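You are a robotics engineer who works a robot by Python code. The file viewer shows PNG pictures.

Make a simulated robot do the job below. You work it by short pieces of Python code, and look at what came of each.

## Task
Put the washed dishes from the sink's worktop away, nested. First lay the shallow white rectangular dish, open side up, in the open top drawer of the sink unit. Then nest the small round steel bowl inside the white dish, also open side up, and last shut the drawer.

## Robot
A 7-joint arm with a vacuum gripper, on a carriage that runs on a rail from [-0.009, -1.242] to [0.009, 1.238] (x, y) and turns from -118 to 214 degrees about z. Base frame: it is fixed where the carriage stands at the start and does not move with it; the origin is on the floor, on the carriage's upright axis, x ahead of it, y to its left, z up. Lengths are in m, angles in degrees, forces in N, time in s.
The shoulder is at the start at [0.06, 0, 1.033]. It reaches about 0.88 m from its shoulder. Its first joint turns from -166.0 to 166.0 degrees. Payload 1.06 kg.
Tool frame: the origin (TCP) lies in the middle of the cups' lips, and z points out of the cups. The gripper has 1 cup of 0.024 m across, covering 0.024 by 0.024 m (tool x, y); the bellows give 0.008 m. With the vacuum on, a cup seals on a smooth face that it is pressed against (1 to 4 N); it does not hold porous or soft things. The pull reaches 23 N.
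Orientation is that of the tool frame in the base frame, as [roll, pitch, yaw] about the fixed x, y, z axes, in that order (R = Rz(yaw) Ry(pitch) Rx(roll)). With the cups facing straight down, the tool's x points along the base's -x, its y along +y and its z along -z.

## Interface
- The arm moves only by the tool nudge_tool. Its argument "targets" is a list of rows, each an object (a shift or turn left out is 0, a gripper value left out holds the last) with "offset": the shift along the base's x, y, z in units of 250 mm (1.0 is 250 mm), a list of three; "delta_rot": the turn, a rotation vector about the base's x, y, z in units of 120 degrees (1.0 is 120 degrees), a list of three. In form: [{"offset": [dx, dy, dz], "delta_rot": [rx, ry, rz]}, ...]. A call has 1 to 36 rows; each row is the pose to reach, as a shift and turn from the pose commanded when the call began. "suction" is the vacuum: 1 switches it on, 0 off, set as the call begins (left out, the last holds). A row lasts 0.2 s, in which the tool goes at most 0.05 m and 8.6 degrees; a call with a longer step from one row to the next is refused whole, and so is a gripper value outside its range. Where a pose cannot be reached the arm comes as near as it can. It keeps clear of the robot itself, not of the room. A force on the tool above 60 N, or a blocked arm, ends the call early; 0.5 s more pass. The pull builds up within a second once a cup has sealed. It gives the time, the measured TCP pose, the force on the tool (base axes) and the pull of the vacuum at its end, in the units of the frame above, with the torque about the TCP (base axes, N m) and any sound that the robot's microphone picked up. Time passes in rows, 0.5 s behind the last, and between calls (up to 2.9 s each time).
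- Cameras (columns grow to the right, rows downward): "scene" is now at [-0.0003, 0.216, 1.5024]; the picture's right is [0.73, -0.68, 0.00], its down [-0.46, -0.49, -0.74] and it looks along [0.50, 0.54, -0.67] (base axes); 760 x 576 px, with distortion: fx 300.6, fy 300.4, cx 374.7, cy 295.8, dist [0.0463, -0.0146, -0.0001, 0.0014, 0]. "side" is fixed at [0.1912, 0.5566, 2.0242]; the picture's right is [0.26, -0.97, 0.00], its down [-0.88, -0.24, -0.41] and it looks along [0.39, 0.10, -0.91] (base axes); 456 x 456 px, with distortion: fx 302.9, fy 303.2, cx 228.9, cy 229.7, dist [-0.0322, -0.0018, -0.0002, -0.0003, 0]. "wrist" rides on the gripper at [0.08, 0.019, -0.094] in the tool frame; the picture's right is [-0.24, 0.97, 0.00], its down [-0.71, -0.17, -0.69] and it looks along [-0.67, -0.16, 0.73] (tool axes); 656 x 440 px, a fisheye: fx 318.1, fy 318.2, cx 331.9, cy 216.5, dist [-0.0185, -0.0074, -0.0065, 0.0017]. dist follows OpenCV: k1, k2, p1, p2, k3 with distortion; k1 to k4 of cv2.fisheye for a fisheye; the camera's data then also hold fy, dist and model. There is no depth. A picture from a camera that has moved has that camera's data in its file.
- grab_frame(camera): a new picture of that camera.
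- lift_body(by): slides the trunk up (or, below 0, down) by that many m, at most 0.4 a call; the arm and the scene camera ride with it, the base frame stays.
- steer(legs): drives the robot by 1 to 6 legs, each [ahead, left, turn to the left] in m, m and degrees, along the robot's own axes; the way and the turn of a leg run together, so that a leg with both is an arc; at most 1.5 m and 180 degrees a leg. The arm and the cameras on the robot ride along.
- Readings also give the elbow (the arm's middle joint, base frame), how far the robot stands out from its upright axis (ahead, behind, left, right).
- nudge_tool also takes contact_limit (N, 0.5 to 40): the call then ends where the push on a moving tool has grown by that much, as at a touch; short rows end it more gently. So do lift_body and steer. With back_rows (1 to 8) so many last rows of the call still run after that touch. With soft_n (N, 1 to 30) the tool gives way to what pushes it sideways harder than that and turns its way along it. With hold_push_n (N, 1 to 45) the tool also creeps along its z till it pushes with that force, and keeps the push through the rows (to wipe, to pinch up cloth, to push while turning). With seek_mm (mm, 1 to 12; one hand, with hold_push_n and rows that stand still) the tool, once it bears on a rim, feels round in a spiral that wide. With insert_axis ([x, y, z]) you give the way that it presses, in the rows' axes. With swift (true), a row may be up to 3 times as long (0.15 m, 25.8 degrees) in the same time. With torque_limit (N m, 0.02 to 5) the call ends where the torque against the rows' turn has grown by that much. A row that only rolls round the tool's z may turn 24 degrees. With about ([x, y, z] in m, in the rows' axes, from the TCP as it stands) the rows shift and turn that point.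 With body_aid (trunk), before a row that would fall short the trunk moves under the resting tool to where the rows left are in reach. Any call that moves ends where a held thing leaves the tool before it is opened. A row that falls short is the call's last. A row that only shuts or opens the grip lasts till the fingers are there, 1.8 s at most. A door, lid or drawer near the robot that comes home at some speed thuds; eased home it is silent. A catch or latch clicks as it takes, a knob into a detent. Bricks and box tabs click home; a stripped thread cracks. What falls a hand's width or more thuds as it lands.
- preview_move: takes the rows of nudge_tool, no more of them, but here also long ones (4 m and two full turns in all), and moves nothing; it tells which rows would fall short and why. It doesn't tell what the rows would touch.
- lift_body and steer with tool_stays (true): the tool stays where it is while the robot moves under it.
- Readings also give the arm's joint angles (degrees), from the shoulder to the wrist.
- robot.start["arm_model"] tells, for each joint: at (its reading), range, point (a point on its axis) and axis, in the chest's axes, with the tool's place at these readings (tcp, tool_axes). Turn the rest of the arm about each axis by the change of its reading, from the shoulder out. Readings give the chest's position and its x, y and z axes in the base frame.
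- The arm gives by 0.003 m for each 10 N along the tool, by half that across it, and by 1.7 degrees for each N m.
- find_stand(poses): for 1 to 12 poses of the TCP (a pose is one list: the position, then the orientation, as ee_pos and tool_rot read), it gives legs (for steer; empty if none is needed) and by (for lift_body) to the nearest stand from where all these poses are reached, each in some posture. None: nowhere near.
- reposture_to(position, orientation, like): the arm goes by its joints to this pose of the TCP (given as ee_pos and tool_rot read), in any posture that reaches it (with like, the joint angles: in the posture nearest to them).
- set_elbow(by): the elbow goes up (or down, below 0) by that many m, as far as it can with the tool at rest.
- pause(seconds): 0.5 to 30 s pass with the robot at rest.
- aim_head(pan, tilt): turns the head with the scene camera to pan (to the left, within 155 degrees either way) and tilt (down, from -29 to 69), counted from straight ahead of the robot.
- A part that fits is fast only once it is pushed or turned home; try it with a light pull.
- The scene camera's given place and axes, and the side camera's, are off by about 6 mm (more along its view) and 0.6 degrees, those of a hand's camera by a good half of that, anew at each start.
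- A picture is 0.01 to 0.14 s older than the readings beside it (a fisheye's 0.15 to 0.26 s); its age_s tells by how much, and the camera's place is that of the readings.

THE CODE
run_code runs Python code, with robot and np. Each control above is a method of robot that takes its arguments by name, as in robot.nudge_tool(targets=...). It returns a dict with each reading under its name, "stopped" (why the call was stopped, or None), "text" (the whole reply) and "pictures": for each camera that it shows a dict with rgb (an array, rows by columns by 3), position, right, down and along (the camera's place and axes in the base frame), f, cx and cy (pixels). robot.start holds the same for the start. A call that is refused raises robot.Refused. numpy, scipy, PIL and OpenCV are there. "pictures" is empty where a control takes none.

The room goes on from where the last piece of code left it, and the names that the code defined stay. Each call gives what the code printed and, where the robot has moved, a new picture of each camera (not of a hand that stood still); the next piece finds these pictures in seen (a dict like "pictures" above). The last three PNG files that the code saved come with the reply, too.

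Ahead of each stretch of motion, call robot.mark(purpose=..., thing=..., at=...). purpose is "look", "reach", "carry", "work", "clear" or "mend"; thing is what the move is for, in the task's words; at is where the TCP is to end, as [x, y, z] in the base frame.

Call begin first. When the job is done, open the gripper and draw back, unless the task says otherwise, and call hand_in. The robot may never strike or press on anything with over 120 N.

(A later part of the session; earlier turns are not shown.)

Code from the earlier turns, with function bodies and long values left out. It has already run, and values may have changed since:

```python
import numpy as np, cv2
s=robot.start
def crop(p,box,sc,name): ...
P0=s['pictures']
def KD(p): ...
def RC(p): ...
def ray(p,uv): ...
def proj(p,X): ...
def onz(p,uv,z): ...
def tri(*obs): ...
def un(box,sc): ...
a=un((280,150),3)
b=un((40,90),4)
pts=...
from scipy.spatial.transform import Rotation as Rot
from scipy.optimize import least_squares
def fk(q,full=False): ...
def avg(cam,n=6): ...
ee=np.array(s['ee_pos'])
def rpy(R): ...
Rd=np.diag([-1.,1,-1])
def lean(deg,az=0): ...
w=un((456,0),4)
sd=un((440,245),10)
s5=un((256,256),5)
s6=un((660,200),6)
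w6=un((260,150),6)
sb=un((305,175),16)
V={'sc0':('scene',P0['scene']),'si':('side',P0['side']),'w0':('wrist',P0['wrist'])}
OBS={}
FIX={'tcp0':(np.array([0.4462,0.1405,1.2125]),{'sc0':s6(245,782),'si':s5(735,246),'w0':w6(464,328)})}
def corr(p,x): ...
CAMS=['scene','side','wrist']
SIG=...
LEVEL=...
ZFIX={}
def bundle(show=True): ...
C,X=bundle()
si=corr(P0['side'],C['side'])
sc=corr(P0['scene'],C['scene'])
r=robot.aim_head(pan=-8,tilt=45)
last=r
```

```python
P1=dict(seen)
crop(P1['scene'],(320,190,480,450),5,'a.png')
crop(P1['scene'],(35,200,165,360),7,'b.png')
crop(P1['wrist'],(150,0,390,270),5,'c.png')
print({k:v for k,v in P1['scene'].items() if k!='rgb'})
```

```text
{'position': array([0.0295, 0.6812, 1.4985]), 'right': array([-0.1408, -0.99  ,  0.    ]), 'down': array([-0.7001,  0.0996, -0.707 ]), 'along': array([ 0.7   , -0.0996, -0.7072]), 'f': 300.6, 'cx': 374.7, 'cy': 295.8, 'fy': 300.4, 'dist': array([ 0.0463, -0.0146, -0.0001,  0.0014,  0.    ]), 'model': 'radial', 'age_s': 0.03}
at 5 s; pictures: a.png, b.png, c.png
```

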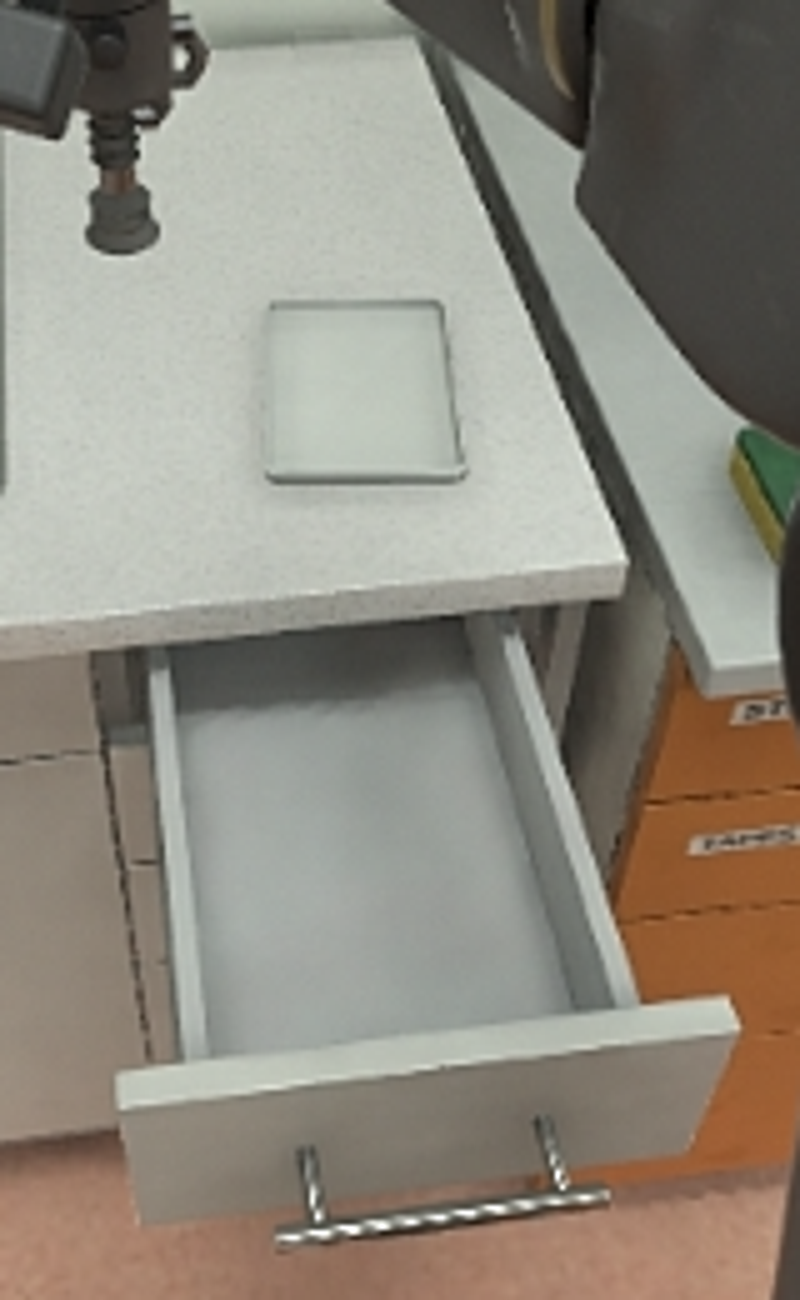

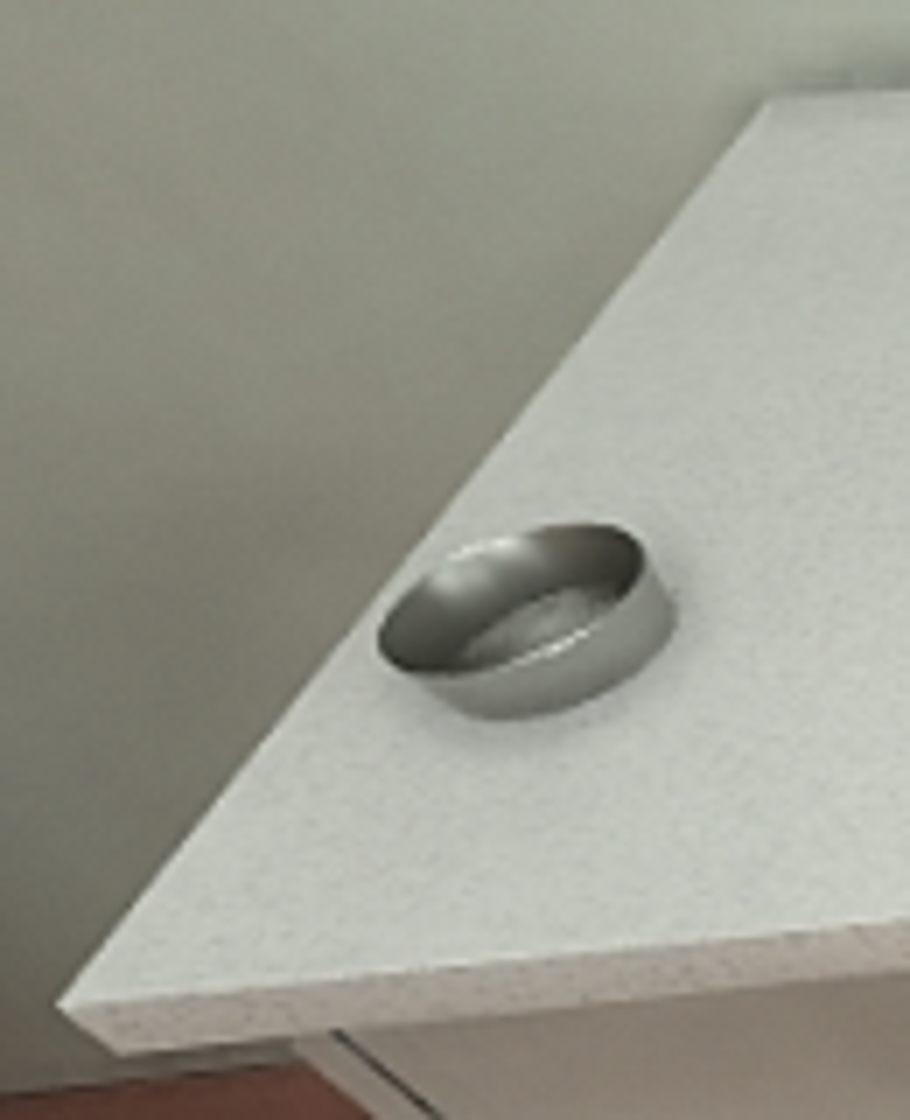

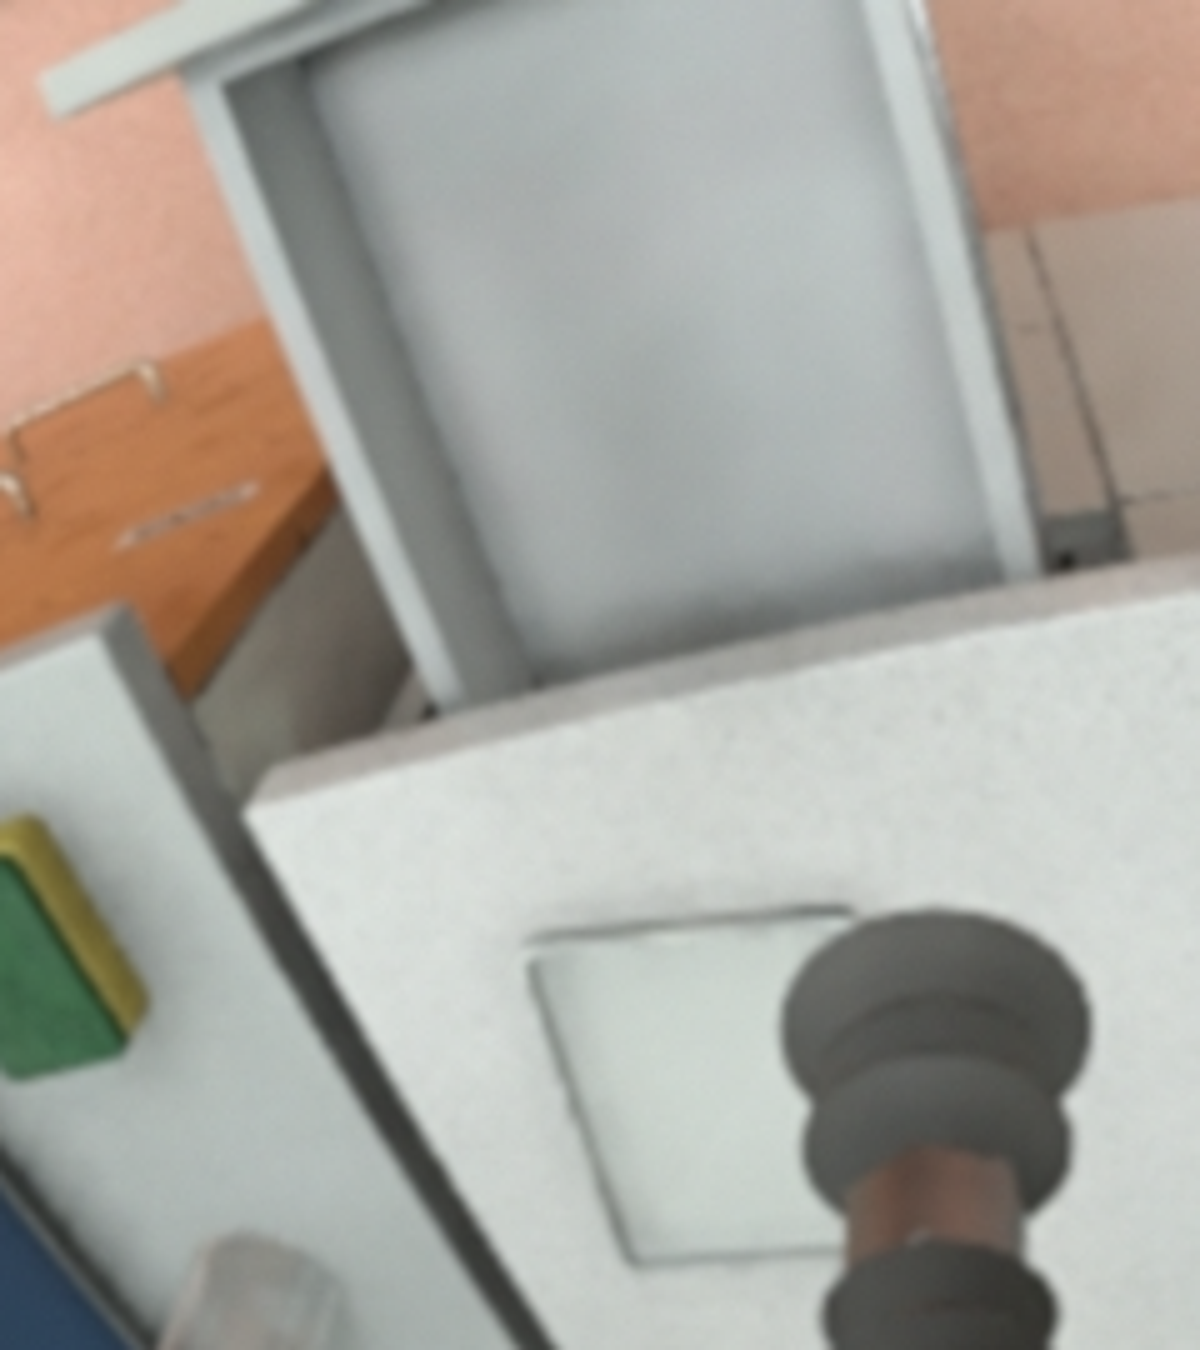

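```python
a1=un((320,190),5);b1=un((35,200),7);c1=un((150,0),5)
V['sc1']=('scene',P1['scene']);V['w1']=('wrist',P1['wrist'])
for n,uv in {'dish FL':(264,467),'dish BL':(268,299),'dish BR':(445,298),'dish FR':(469,468),'wt FR':(627,560),'wt BR':(417,38),'bench':(708,669),
 'front TL outer':(118,1108),'front TL in':(116,1073),'front TR outer':(741,1029),'front TR in':(729,996),'handle L':(276,1238),'handle R':(609,1196)}.items(): OBS[n]['sc1']=a1(*uv)
for n,uv in {'wt FL':(56,1006),'wt BL':(768,98),'bowl':(513,598)}.items(): OBS[n]['sc1']=b1(*uv)
for n,uv in {'dish FR':(522,950),'dish BR':(630,1270),'wt FR':(244,812),'bench':(98,632),'front TR outer':(38,80),'front TR in':(55,118)}.items(): OBS[n]['w1']=c1(*uv)
FIX['tcp1']=(np.array([0.4512,0.6815,1.213]),{'sc1':a1(122,234),'w1':c1(936,1025)})
C,X=bundle()
sc=corr(P1['scene'],C['scene']);wr=corr(P1['wrist'],C['wrist']);si=corr(P0['side'],C['side']);sc0=corr(P0['scene'],C['scene'])
def ony(p,uv,y):
    o,d=ray(p,uv); return o+d*(y-o[1])/d[1]
def onx(p,uv,x):
    o,d=ray(p,uv); return o+d*(x-o[0])/d[0]
for z in (0.81,0.82,0.83):
    print(z,'right wall inner top',onz(wr,c1(222,85),z),onz(wr,c1(462,700),z),onz(sc,a1(612,1003),z),onz(sc0,a(396,680),z),'left',onz(wr,c1(1003,575),z),onz(sc0,a(247,545),z))
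for y in (0.478,0.482):
    print(y,'floor',ony(wr,c1(308,65),y),ony(wr,c1(532,680),y),ony(sc,a1(574,1005),y))
for y in (0.676,0.68): print(ony(sc0,a(280,572),y),ony(sc0,a(445,452),y))
print('front bottom',onx(sc,a1(139,1224),0.328),onx(sc,a1(692,1150),0.328))
```

```text
scene [-0.0049  0.003   0.0057] [-0.1596 -0.5132  0.0309]
side [0.0026 0.001  0.0039] [-0.0979  0.0901 -0.1193]
wrist [-0.0024 -0.0012 -0.0007] [ 0.0804  0.2807 -0.1649]
wt FL [0.5889 1.4323 0.8809] [0.0035 0.0037 0.0023] [0.3, 0.3, 0.3]
wt BL [1.2052 1.4293 0.8811] [0.005  0.0047 0.0024] [0.2, 0.2, 0.1]
wt BR [1.2031 0.4134 0.8812] [0.0039 0.0027 0.0023] [0.5, 0.4, 0.9]
wt FR [0.5839 0.4152 0.8811] [0.0012 0.0011 0.0019] [0.8, 0.6, 0.5, 0.4, 0.6]
dish FL [0.6717 0.6049 0.8919] [0.0018 0.0018 0.0021] [0.3, 0.9, 0.7, 2.0]
dish BL [0.836  0.5854 0.8929] [0.0021 0.0018 0.0021] [0.2, 0.7, 0.7, 0.6]
dish BR [0.8218 0.4708 0.8923] [0.0016 0.0014 0.002 ] [0.5, 1.0, 0.5, 0.7, 0.3]
dish FR [0.6571 0.4919 0.8918] [0.0013 0.0012 0.0019] [0.5, 0.7, 0.5, 0.8, 0.4]
bowl [0.7508 1.3398 0.9127] [0.005  0.0052 0.0047] [0.3, 0.2, 0.2]
front TL outer [0.3272 0.7194 0.8451] [0.0015 0.0014 0.0021] [0.4, 0.4, 0.2]
front TR outer [0.327  0.4374 0.845 ] [0.001 0.001 0.002] [0.8, 0.1, 0.7, 0.1]
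front TL in [0.3424 0.7195 0.8451] [0.0015 0.0014 0.0021] [0.3, 0.6, 0.2]
front TR in [0.3415 0.4383 0.845 ] [0.001 0.001 0.002] [0.2, 0.6, 0.3, 0.2]
handle L [0.287  0.6555 0.7797] [0.0014 0.0014 0.0029] [0.2, 0.2, 0.2]
handle R [0.2856 0.5023 0.7797] [0.0013 0.0012 0.0029] [0.0, 0.7, 0.4]
green [0.6253 0.014  0.9785] [0.0033 0.0018 0.0039] [0.1, 0.2, 0.1]
bench [0.5055 0.395  0.8789] [0.0012 0.001  0.0019] [0.8, 0.7, 1.3, 0.8, 0.7]
tcp0 [array([0.0302, 1.1285]), array([0.3526, 0.7818]), array([-4.0132, -1.7687])]
tcp1 [array([-0.176 , -0.4544]), array([4.6414, 1.5496])]
0.81 right wall inner top [0.3563 0.4791 0.81  ] [0.5989 0.4743 0.81  ] [0.3622 0.4811 0.81  ] [0.3605 0.4805 0.81  ] left [0.6006 0.674  0.81  ] [0.3659 0.6844 0.81  ]
0.82 right wall inner top [0.3566 0.4835 0.82  ] [0.5943 0.4788 0.82  ] [0.3573 0.4841 0.82  ] [0.3552 0.4767 0.82  ] left [0.596  0.6744 0.82  ] [0.3605 0.6777 0.82  ]
0.83 right wall inner top [0.3569 0.4879 0.83  ] [0.5897 0.4833 0.83  ] [0.3525 0.4871 0.83  ] [0.35   0.4729 0.83  ] left [0.5913 0.6749 0.83  ] [0.3551 0.6709 0.83  ]
0.478 floor [0.3609 0.478  0.7294] [0.6276 0.478  0.747 ] [0.402 0.478 0.731]
0.482 floor [0.361  0.482  0.7399] [0.6229 0.482  0.7572] [0.3948 0.482  0.7456]
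[0.4018 0.676  0.7452] [0.6706 0.676  0.7469]
[0.4053 0.68   0.7386] [0.6766 0.68   0.7403]
front bottom [0.328  0.7199 0.711 ] [0.328  0.4335 0.7069]
at 5 s; pictures: none, as the robot has not moved
```

```python
from scipy.special import comb
def pose(r): return np.array(r['ee_pos']),Rot.from_euler('xyz',r['tool_rot'],degrees=True).as_matrix()
def bez(P,n=200):
    P=np.array(P,float);m=len(P)-1;t=np.linspace(0,1,n)[:,None]
    return sum(comb(m,i)*t**i*(1-t)**(m-i)*P[i] for i in range(m+1))
def rounded(P,rad):
    P=[np.array(p,float) for p in P];out=[P[0][None]]
    for i in range(1,len(P)-1):
        u=P[i-1]-P[i];v=P[i+1]-P[i];lu,lv=np.linalg.norm(u),np.linalg.norm(v)
        ru=min(rad,lu*(0.5 if i>1 else 0.9));rv=min(rad,lv*(0.5 if i<len(P)-2 else 0.9))
        out.append(bez([P[i]+u/lu*ru,P[i],P[i]+v/lv*rv],40))
    out.append(P[-1][None]);return np.vstack(out)
def mkrows(curve,R1=None,step=0.035,astep=6.5,rspan=(0,1),nmin=2):
    p0,R0=pose(last);L=np.r_[0,np.cumsum(np.linalg.norm(np.diff(curve,axis=0),axis=1))]
    rv=np.zeros(3) if R1 is None else np.degrees(Rot.from_matrix(R1@R0.T).as_rotvec())
    for n in range(nmin,37):
        t=np.linspace(0,1,401);v=np.clip(np.minimum(t,1-t)/0.3,0,1);u=np.cumsum(v);u/=u[-1]
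        u=np.interp(np.arange(n+1)/n,t,u)
        Pp=np.array([np.interp(u*L[-1],L,curve[:,k]) for k in range(3)]).T
        f=np.clip((u-rspan[0])/(rspan[1]-rspan[0]),0,1)
        if np.linalg.norm(np.diff(Pp,axis=0),axis=1).max()<=step and np.diff(f).max()*np.linalg.norm(rv)<=astep:break
    return [{'offset':((Pp[i]-p0)/0.25).tolist(),'delta_rot':(rv*f[i]/120).tolist()} for i in range(1,n+1)]
def go(rows,check=True,**kw):
    global last
    if check:
        t=robot.preview_move(targets=rows)['text']
        if 'every row' not in t: raise RuntimeError(t)
    last=robot.nudge_tool(targets=rows,**kw);show(last);return last
def show(r):
    print('\n'.join(l for l in r['text'].split('\n') if not l.startswith(('trunk','robot x','stands','chest axes','head'))),'| stopped:',r['stopped'],'\n')
def Rz(d): return Rot.from_euler('z',d,degrees=True).as_matrix()
p0,_=pose(last)
Rpick=lean(4)@Rz(-7)@Rd
robot.mark(purpose='reach',thing='shallow white rectangular dish',at=[0.745,0.538,0.884])
rows=mkrows(bez([p0,[0.71,0.538,1.07],[0.743,0.538,0.912]]),Rpick,step=0.045);print(len(rows))
go(rows)
```

```text
15
t: 8.4
ee_pos: [0.7428, 0.5389, 0.9116]
tool_rot: [179.8, 3.9, 173.2]
force: [0.7, 0.5, 1.2]
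ft_torque: [-0.01, 0.01, 0.0]
pull: 0.1
joint angles: [7.4, 66.5, 24.2, 36.0, -23.1, 76.4, 13.5]
elbow: [0.3838, 0.5138, 1.1372]
joints allow a turn about the tool's z of: [170.0, -190.0]
chest position: [0.004, 0.5414, 1.033] | stopped: None
at 8 s; pictures: scene, wrist, side
```

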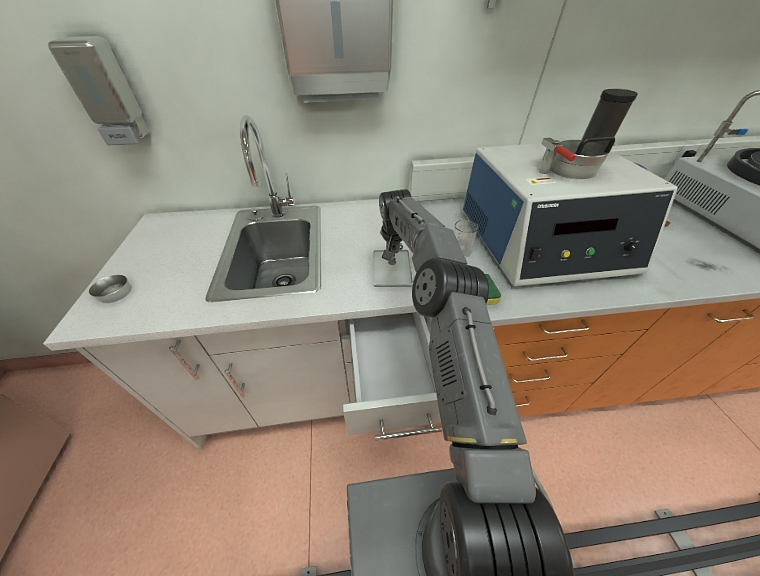

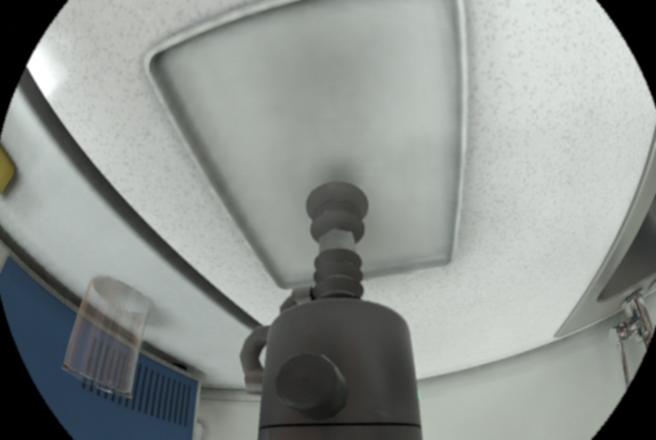

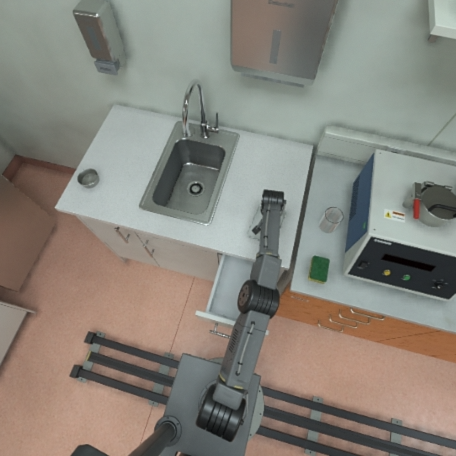

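```python
P2=dict(seen);wr=corr(P2['wrist'],C['wrist'])
for z in (0.888,0.892):
    Q=[onz(wr,uv,z) for uv in ((143,56),(281,290),(454,264))];print(z,Q,(Q[0]+Q[2])/2)
crop(P2['wrist'],(100,0,520,320),3,'a.png')
```

```text
0.888 [array([0.6597, 0.4904, 0.888 ]), array([0.8293, 0.4679, 0.888 ]), array([0.8447, 0.5871, 0.888 ])] [0.7522 0.5388 0.888 ]
0.892 [array([0.6596, 0.4931, 0.892 ]), array([0.8232, 0.4714, 0.892 ]), array([0.838 , 0.5863, 0.892 ])] [0.7488 0.5397 0.892 ]
at 8 s; pictures: a.png
```

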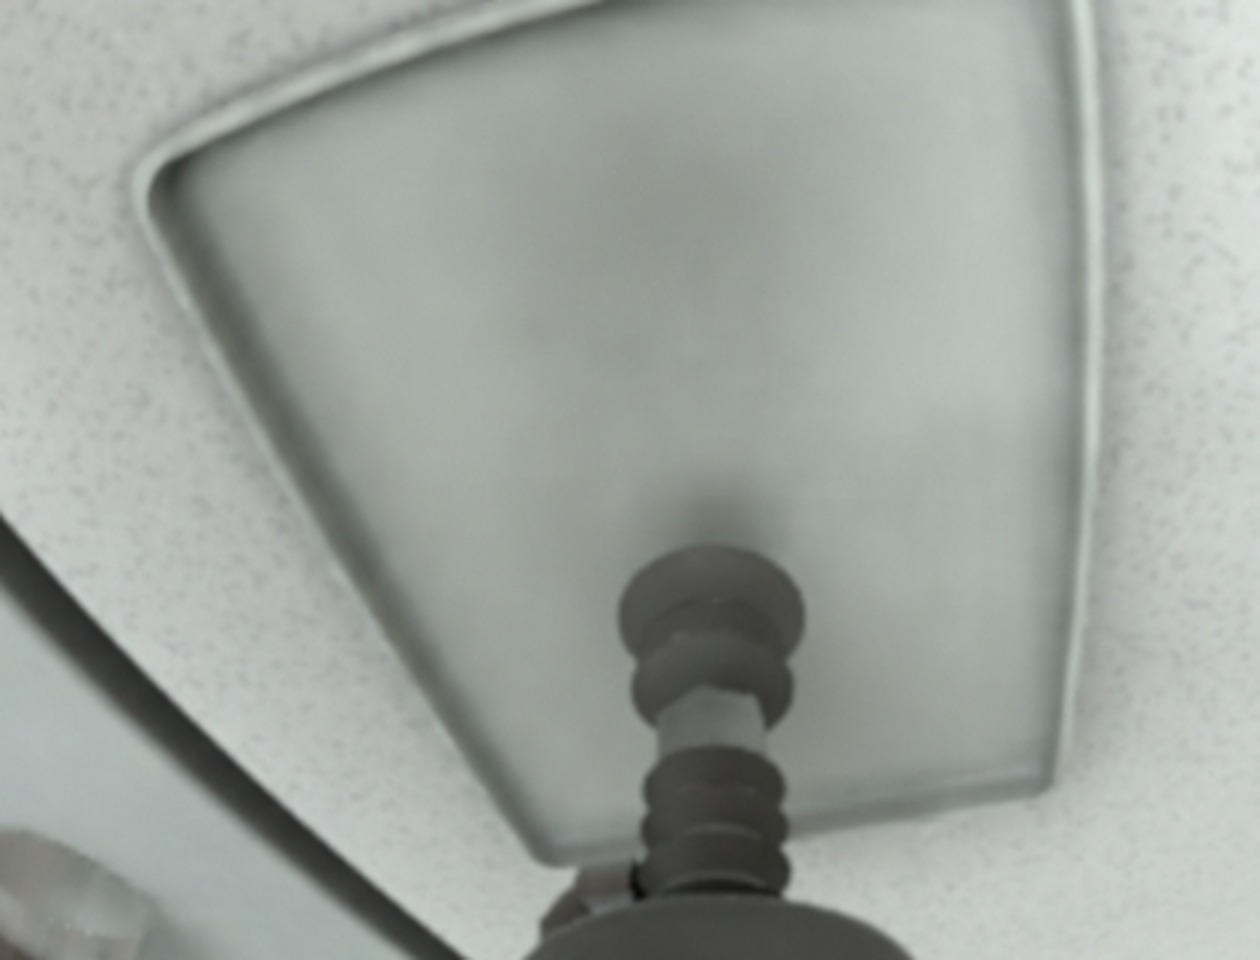

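```python
def line(d,n): return [{'offset':(np.array(d,float)*(i+1)/n/0.25).tolist()} for i in range(n)]
go(line([0.004,0,-0.037],9),contact_limit=4,suction=1)
```

```text
t: 10.7
ee_pos: [0.7455, 0.5384, 0.8833]
tool_rot: [179.3, 3.7, 173.2]
force: [0.6, -0.5, -0.1]
ft_torque: [-0.02, 0.15, -0.02]
pull: 23.2
joint angles: [7.2, 69.5, 23.8, 34.6, -22.9, 74.8, 13.0]
elbow: [0.3864, 0.5151, 1.1177]
joints allow a turn about the tool's z of: [170.0, -190.0]
chest position: [0.004, 0.5414, 1.0329]
stopped in row 9: the force on the tool changed by as much as was asked; the commanded pose now lies on the row's line, as far along as the tool got | stopped: stopped in row 9: the force on the tool changed by as much as was asked; the commanded pose now lies on the row's line, as far along as the tool got
at 11 s; pictures: scene, wrist, side
```

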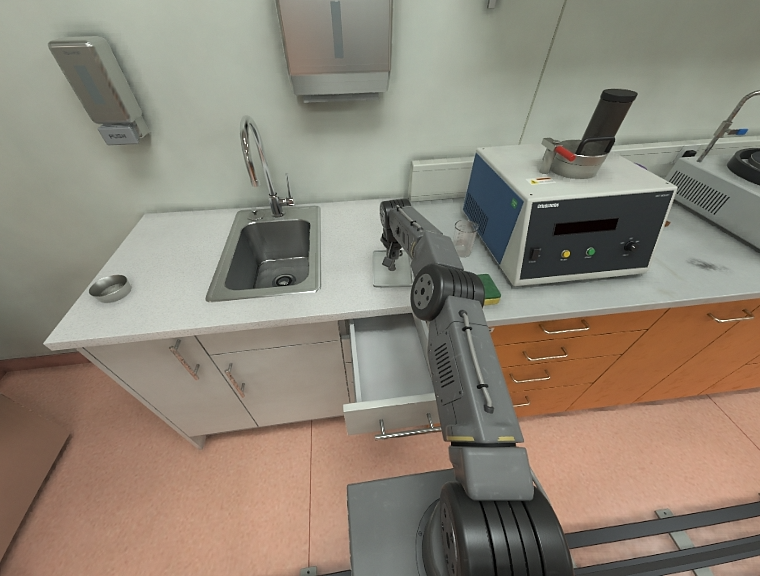

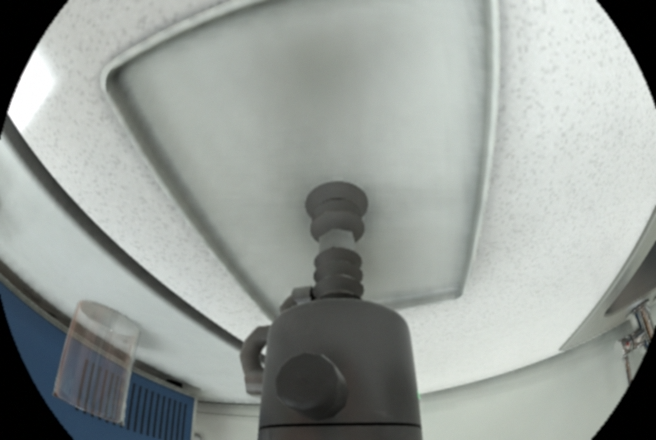

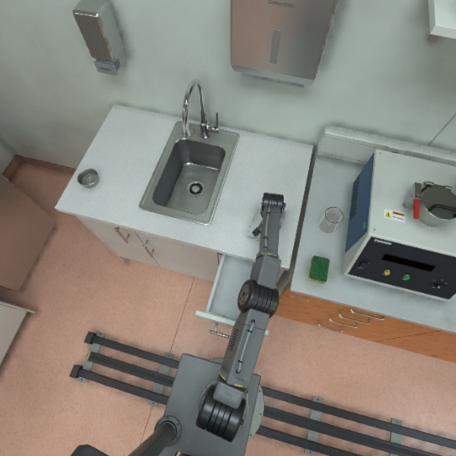

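```python
for uv in ((768,375),(812,424),(848,395),(803,345)):
    print([onz(si,s5(*uv),z)-FIX['tcp0'][0] for z in (1.30,1.33)])
robot.mark(purpose='carry',thing='shallow white rectangular dish',at=[0.478,0.578,0.745])
p0,_=pose(last)
rows=mkrows(rounded([p0,p0+[-0.008,0,0.055],[0.474,0.578,0.94],[0.474,0.578,0.895]],0.04),Rd,step=0.035,rspan=(0.1,0.8));print(len(rows))
go(rows)
```

```text
[array([-0.0821,  0.0281,  0.0875]), array([-0.0892,  0.0442,  0.1175])]
[array([-0.099 ,  0.0074,  0.0875]), array([-0.1054,  0.0243,  0.1175])]
[array([-0.0819, -0.0088,  0.0875]), array([-0.089 ,  0.0088,  0.1175])]
[array([-0.0643,  0.0124,  0.0875]), array([-0.0722,  0.0291,  0.1175])]
14
t: 13.9
ee_pos: [0.475, 0.5778, 0.8938]
tool_rot: [-179.7, 0.3, 179.7]
force: [1.0, 0.1, -0.6]
ft_torque: [0.01, 0.02, -0.01]
pull: 23.6
joint angles: [20.0, 23.7, 29.2, 117.6, -17.3, 42.5, 20.2]
elbow: [0.2209, 0.5048, 1.3239]
joints allow a turn about the tool's z of: [220.0, -230.0]
chest position: [0.0041, 0.5414, 1.0332] | stopped: None
at 14 s; pictures: scene, wrist, side
```

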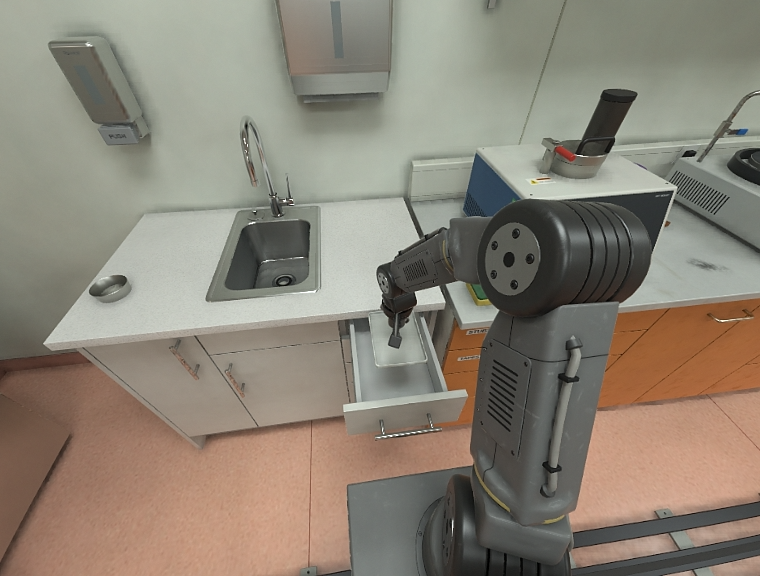

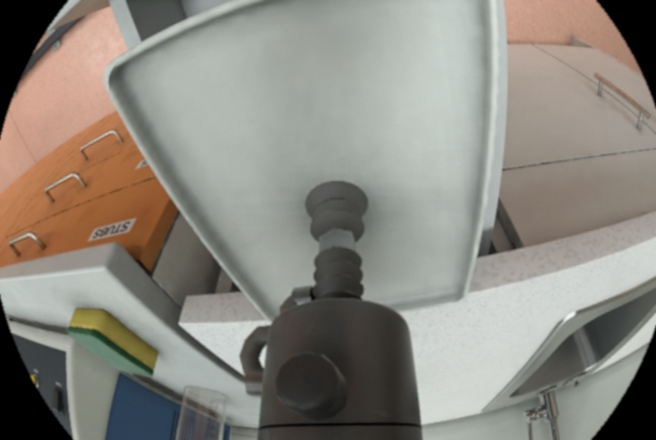

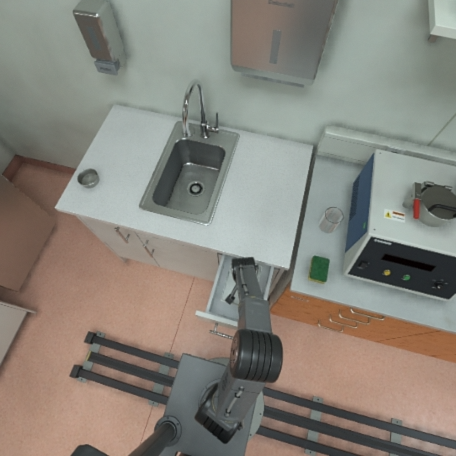

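```python
P3=dict(seen);wr=corr(P3['wrist'],C['wrist']);sc=corr(P3['scene'],C['scene'])
for z in (0.897,0.902,0.907):
    print(z,onz(wr,(101,73),z),onz(wr,(467,300),z))
print('edge',onz(wr,(180,323),0.881),onz(wr,(560,272),0.881))
crop(P3['scene'],(340,280,460,420),8,'a.png')
print(robot.preview_move(targets=line([0.005,0,-0.165],4))['text'])
```

```text
0.897 [0.3927 0.5143 0.897 ] [0.5599 0.6353 0.897 ]
0.902 [0.3928 0.5188 0.902 ] [0.5507 0.633  0.902 ]
0.907 [0.3928 0.5233 0.907 ] [0.5414 0.6308 0.907 ]
edge [0.5784 0.4213 0.881 ] [0.5831 0.7178 0.881 ]
every row is in reach
at 14 s; pictures: scene, wrist, side, a.png
```

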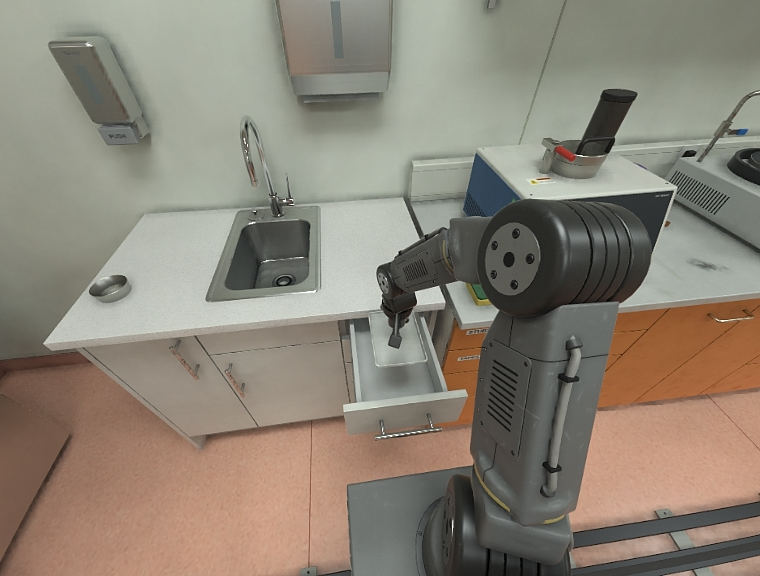

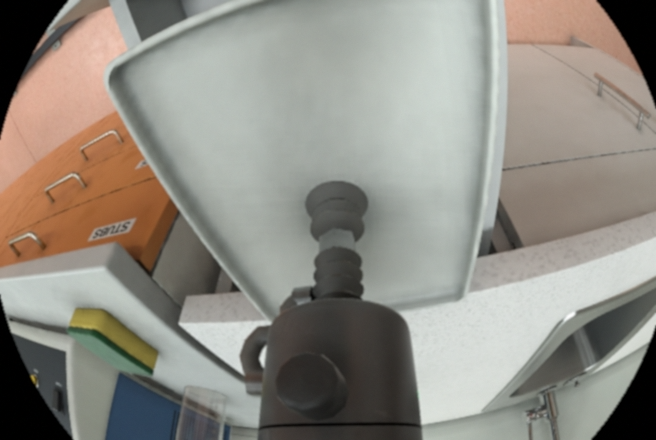

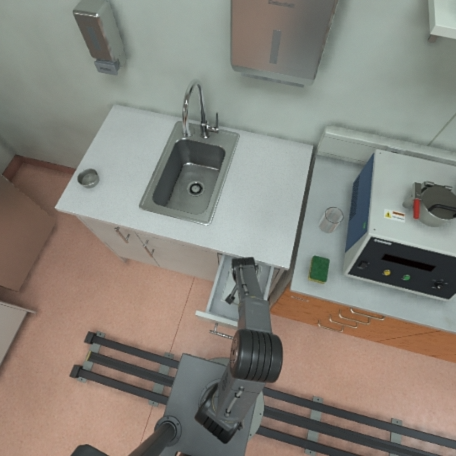

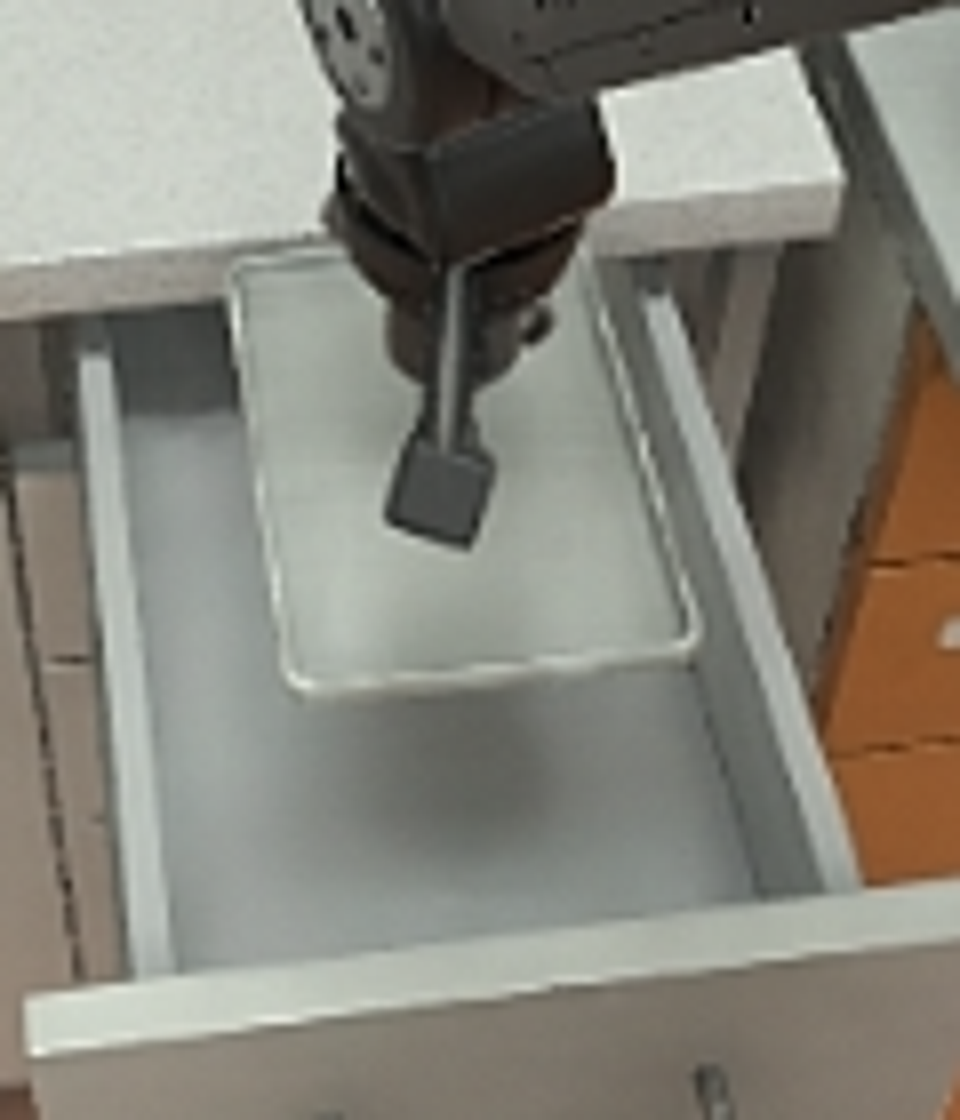

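```python
p0,_=pose(last)
go(mkrows(bez([p0,[0.474,0.578,0.82],[0.479,0.578,0.770]]),lean(3)@Rd,step=0.03,rspan=(0,0.7)))
go(line([0,0,-0.044],11),contact_limit=3.5)
```

```text
t: 15.3
ee_pos: [0.4773, 0.5778, 0.7717]
tool_rot: [179.9, 3.1, -179.9]
force: [0.4, 0.5, -1.3]
ft_torque: [0.03, 0.05, -0.01]
pull: 23.3
joint angles: [11.0, 39.2, 18.5, 118.9, -31.0, 23.2, 31.5]
elbow: [0.3001, 0.5086, 1.2674]
joints allow a turn about the tool's z of: [220.0, -230.0]
chest position: [0.0042, 0.5415, 1.0335] | stopped: None 

t: 17.4
ee_pos: [0.4787, 0.5766, 0.7475]
tool_rot: [179.9, 3.1, -179.9]
force: [0.0, 0.0, 0.0]
ft_torque: [0.01, 0.08, 0.01]
pull: 23.1
joint angles: [8.8, 42.8, 15.9, 117.7, -32.3, 20.5, 32.8]
elbow: [0.3133, 0.5139, 1.256]
joints allow a turn about the tool's z of: [220.0, -230.0]
chest position: [0.004, 0.5414, 1.0335]
stopped in row 8: the force on the tool changed by as much as was asked; the commanded pose now lies on the row's line, as far along as the tool got | stopped: stopped in row 8: the force on the tool changed by as much as was asked; the commanded pose now lies on the row's line, as far along as the tool got
at 17 s; pictures: scene, wrist, side
```

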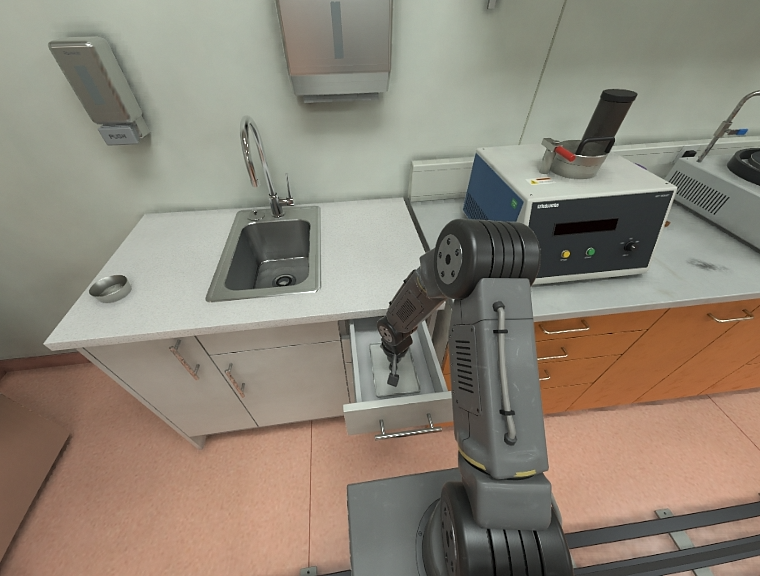

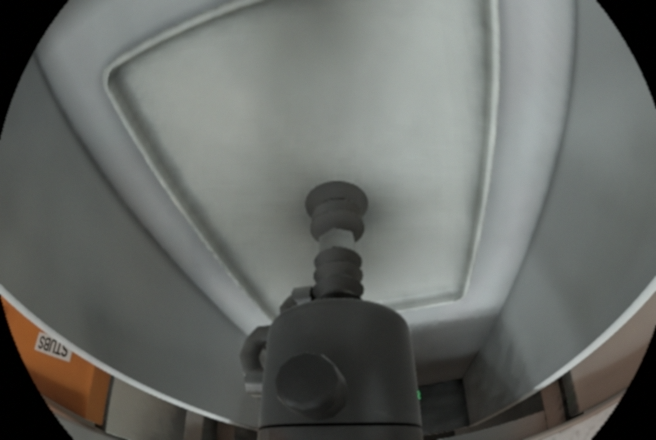

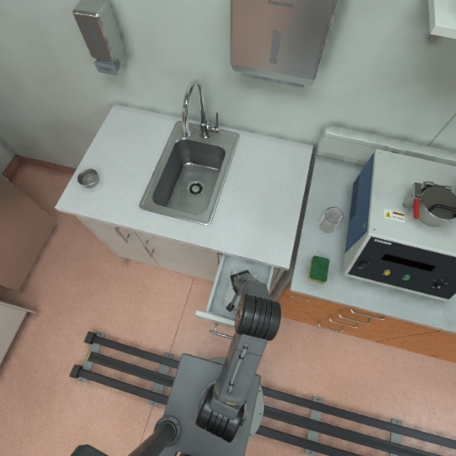

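```python
robot.mark(purpose='clear',thing='shallow white rectangular dish',at=[0.53,0.56,0.99])
go([{'offset':[0,0,0]}],check=False,suction=0)
assert last['pull']<3
p0,_=pose(last)
go(mkrows(bez([p0,p0+[0,0,0.12],p0+[0,0,0.2],[0.53,0.56,0.99]]),None,step=0.042))
```

```text
t: 18.3
ee_pos: [0.4787, 0.5772, 0.7478]
tool_rot: [180.0, 3.1, -179.9]
force: [0.8, 0.2, 1.1]
mean force: [-0.22, -0.13, 0.28]
ft_torque: [0.01, 0.04, 0.02]
pull: 0.2
joint angles: [8.9, 42.7, 15.8, 117.9, -32.3, 20.4, 32.7]
elbow: [0.3134, 0.5116, 1.2569]
joints allow a turn about the tool's z of: [220.0, -230.0]
chest position: [0.0041, 0.5414, 1.0335] | stopped: None 

t: 20.4
ee_pos: [0.5305, 0.5621, 0.9884]
tool_rot: [179.9, 2.9, -179.9]
force: [-0.3, 0.6, -0.5]
ft_torque: [-0.03, -0.02, 0.01]
pull: 0.0
joint angles: [22.8, 20.9, 30.9, 102.9, -12.9, 56.6, 12.8]
elbow: [0.2076, 0.4997, 1.3279]
joints allow a turn about the tool's z of: [170.0, -220.0]
chest position: [0.0041, 0.5414, 1.0335] | stopped: None
at 20 s; pictures: scene, wrist, side
```

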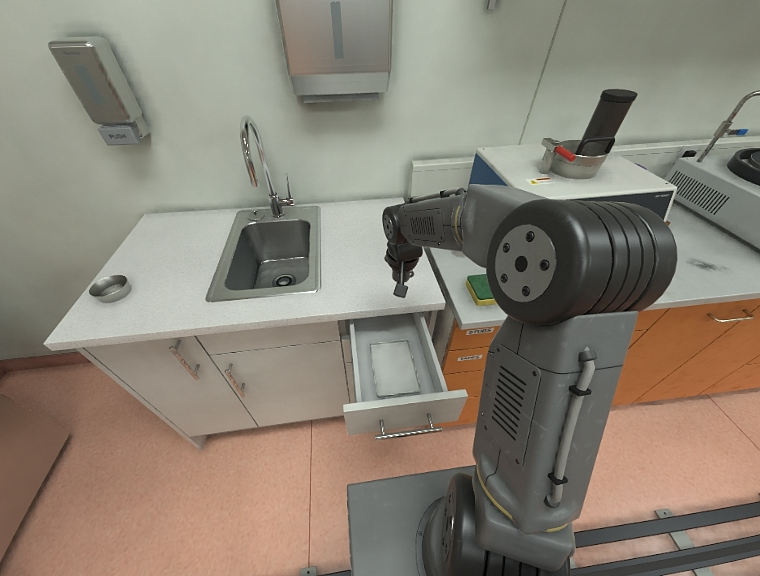

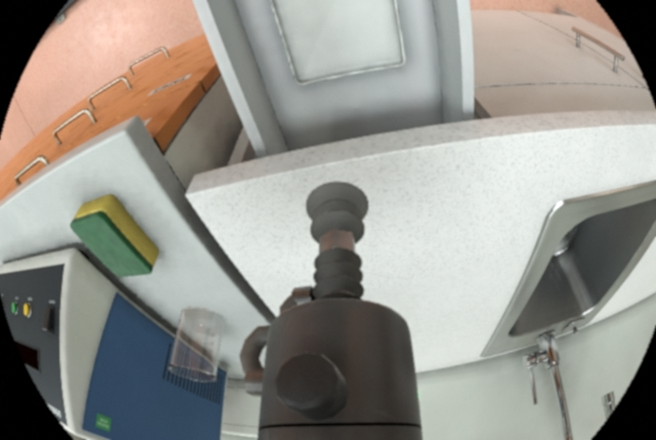

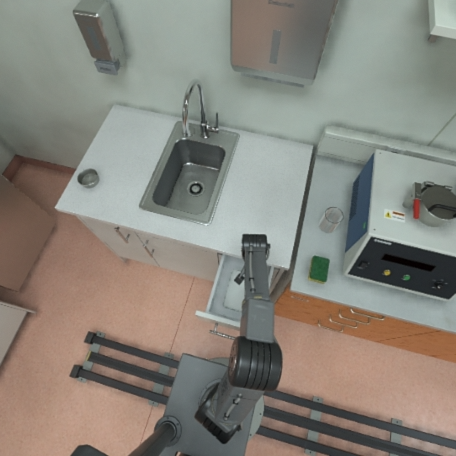

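```python
P4=dict(seen)
print('hood corner',onz(sc0,(222,326),0),onz(sc0,(5,432),0))
robot.mark(purpose='reach',thing='small round steel bowl',at=[0.748,1.339,0.884])
last=robot.steer(legs=[[0.005,0.693,0]]);print(last['text'])
```

```text
hood corner [0.155 1.898 0.   ] [-0.8853  1.9329  0.    ]
t: 24.3
ee_pos: [0.5342, 1.2581, 0.9879]
tool_rot: [179.9, 3.2, -179.4]
force: [-0.1, -0.1, 0.3]
ft_torque: [0.01, 0.02, -0.02]
pull: 0.1
joint angles: [22.8, 20.9, 30.8, 102.9, -13.0, 56.5, 12.8]
elbow: [0.2124, 1.194, 1.3324]
trunk travel left (down, up): [-0.44, 0.15]
robot x, y, heading: [0.0068, 1.2341, 0.4]
stands out: [0.566, 0.223, 0.219, 2.686]
chest position: [0.0093, 1.2338, 1.0333]
chest axes: [[1.0, 0.0032, -0.0001], [-0.0032, 1.0, 0.0001], [0.0001, -0.0001, 1.0]]
head pan, tilt: [-7.9, 45.0]
at 24 s; pictures: scene, wrist, side
```

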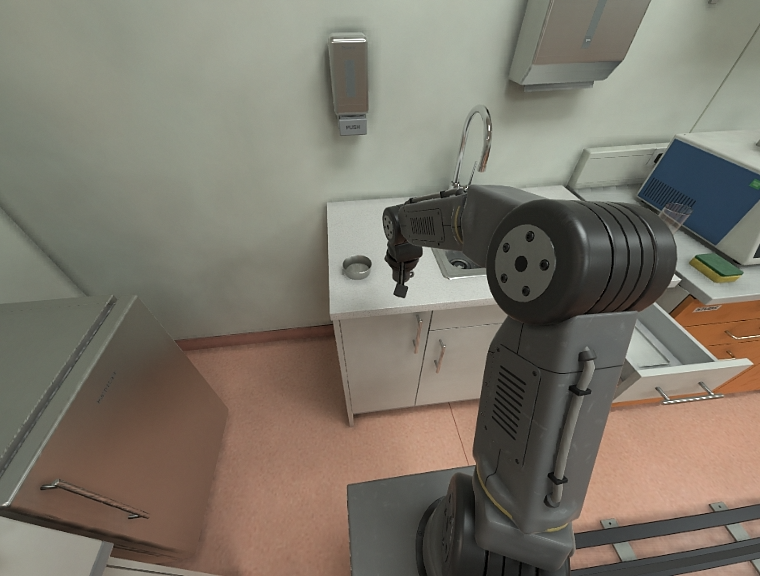

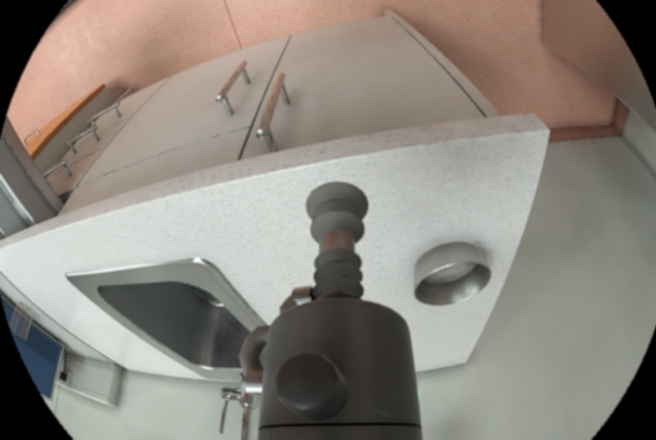

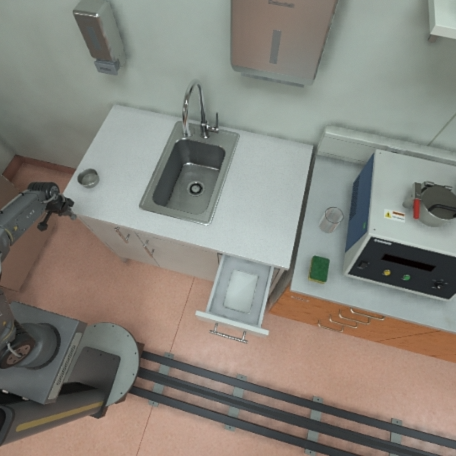

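```python
P5=dict(seen)
crop(P5['scene'],(332,245,382,290),16,'a.png')
crop(P5['wrist'],(400,230,505,320),8,'b.png')
crop(P4['scene'],(350,320,450,410),8,'c.png')
```

```text
at 24 s; pictures: a.png, b.png, c.png
```

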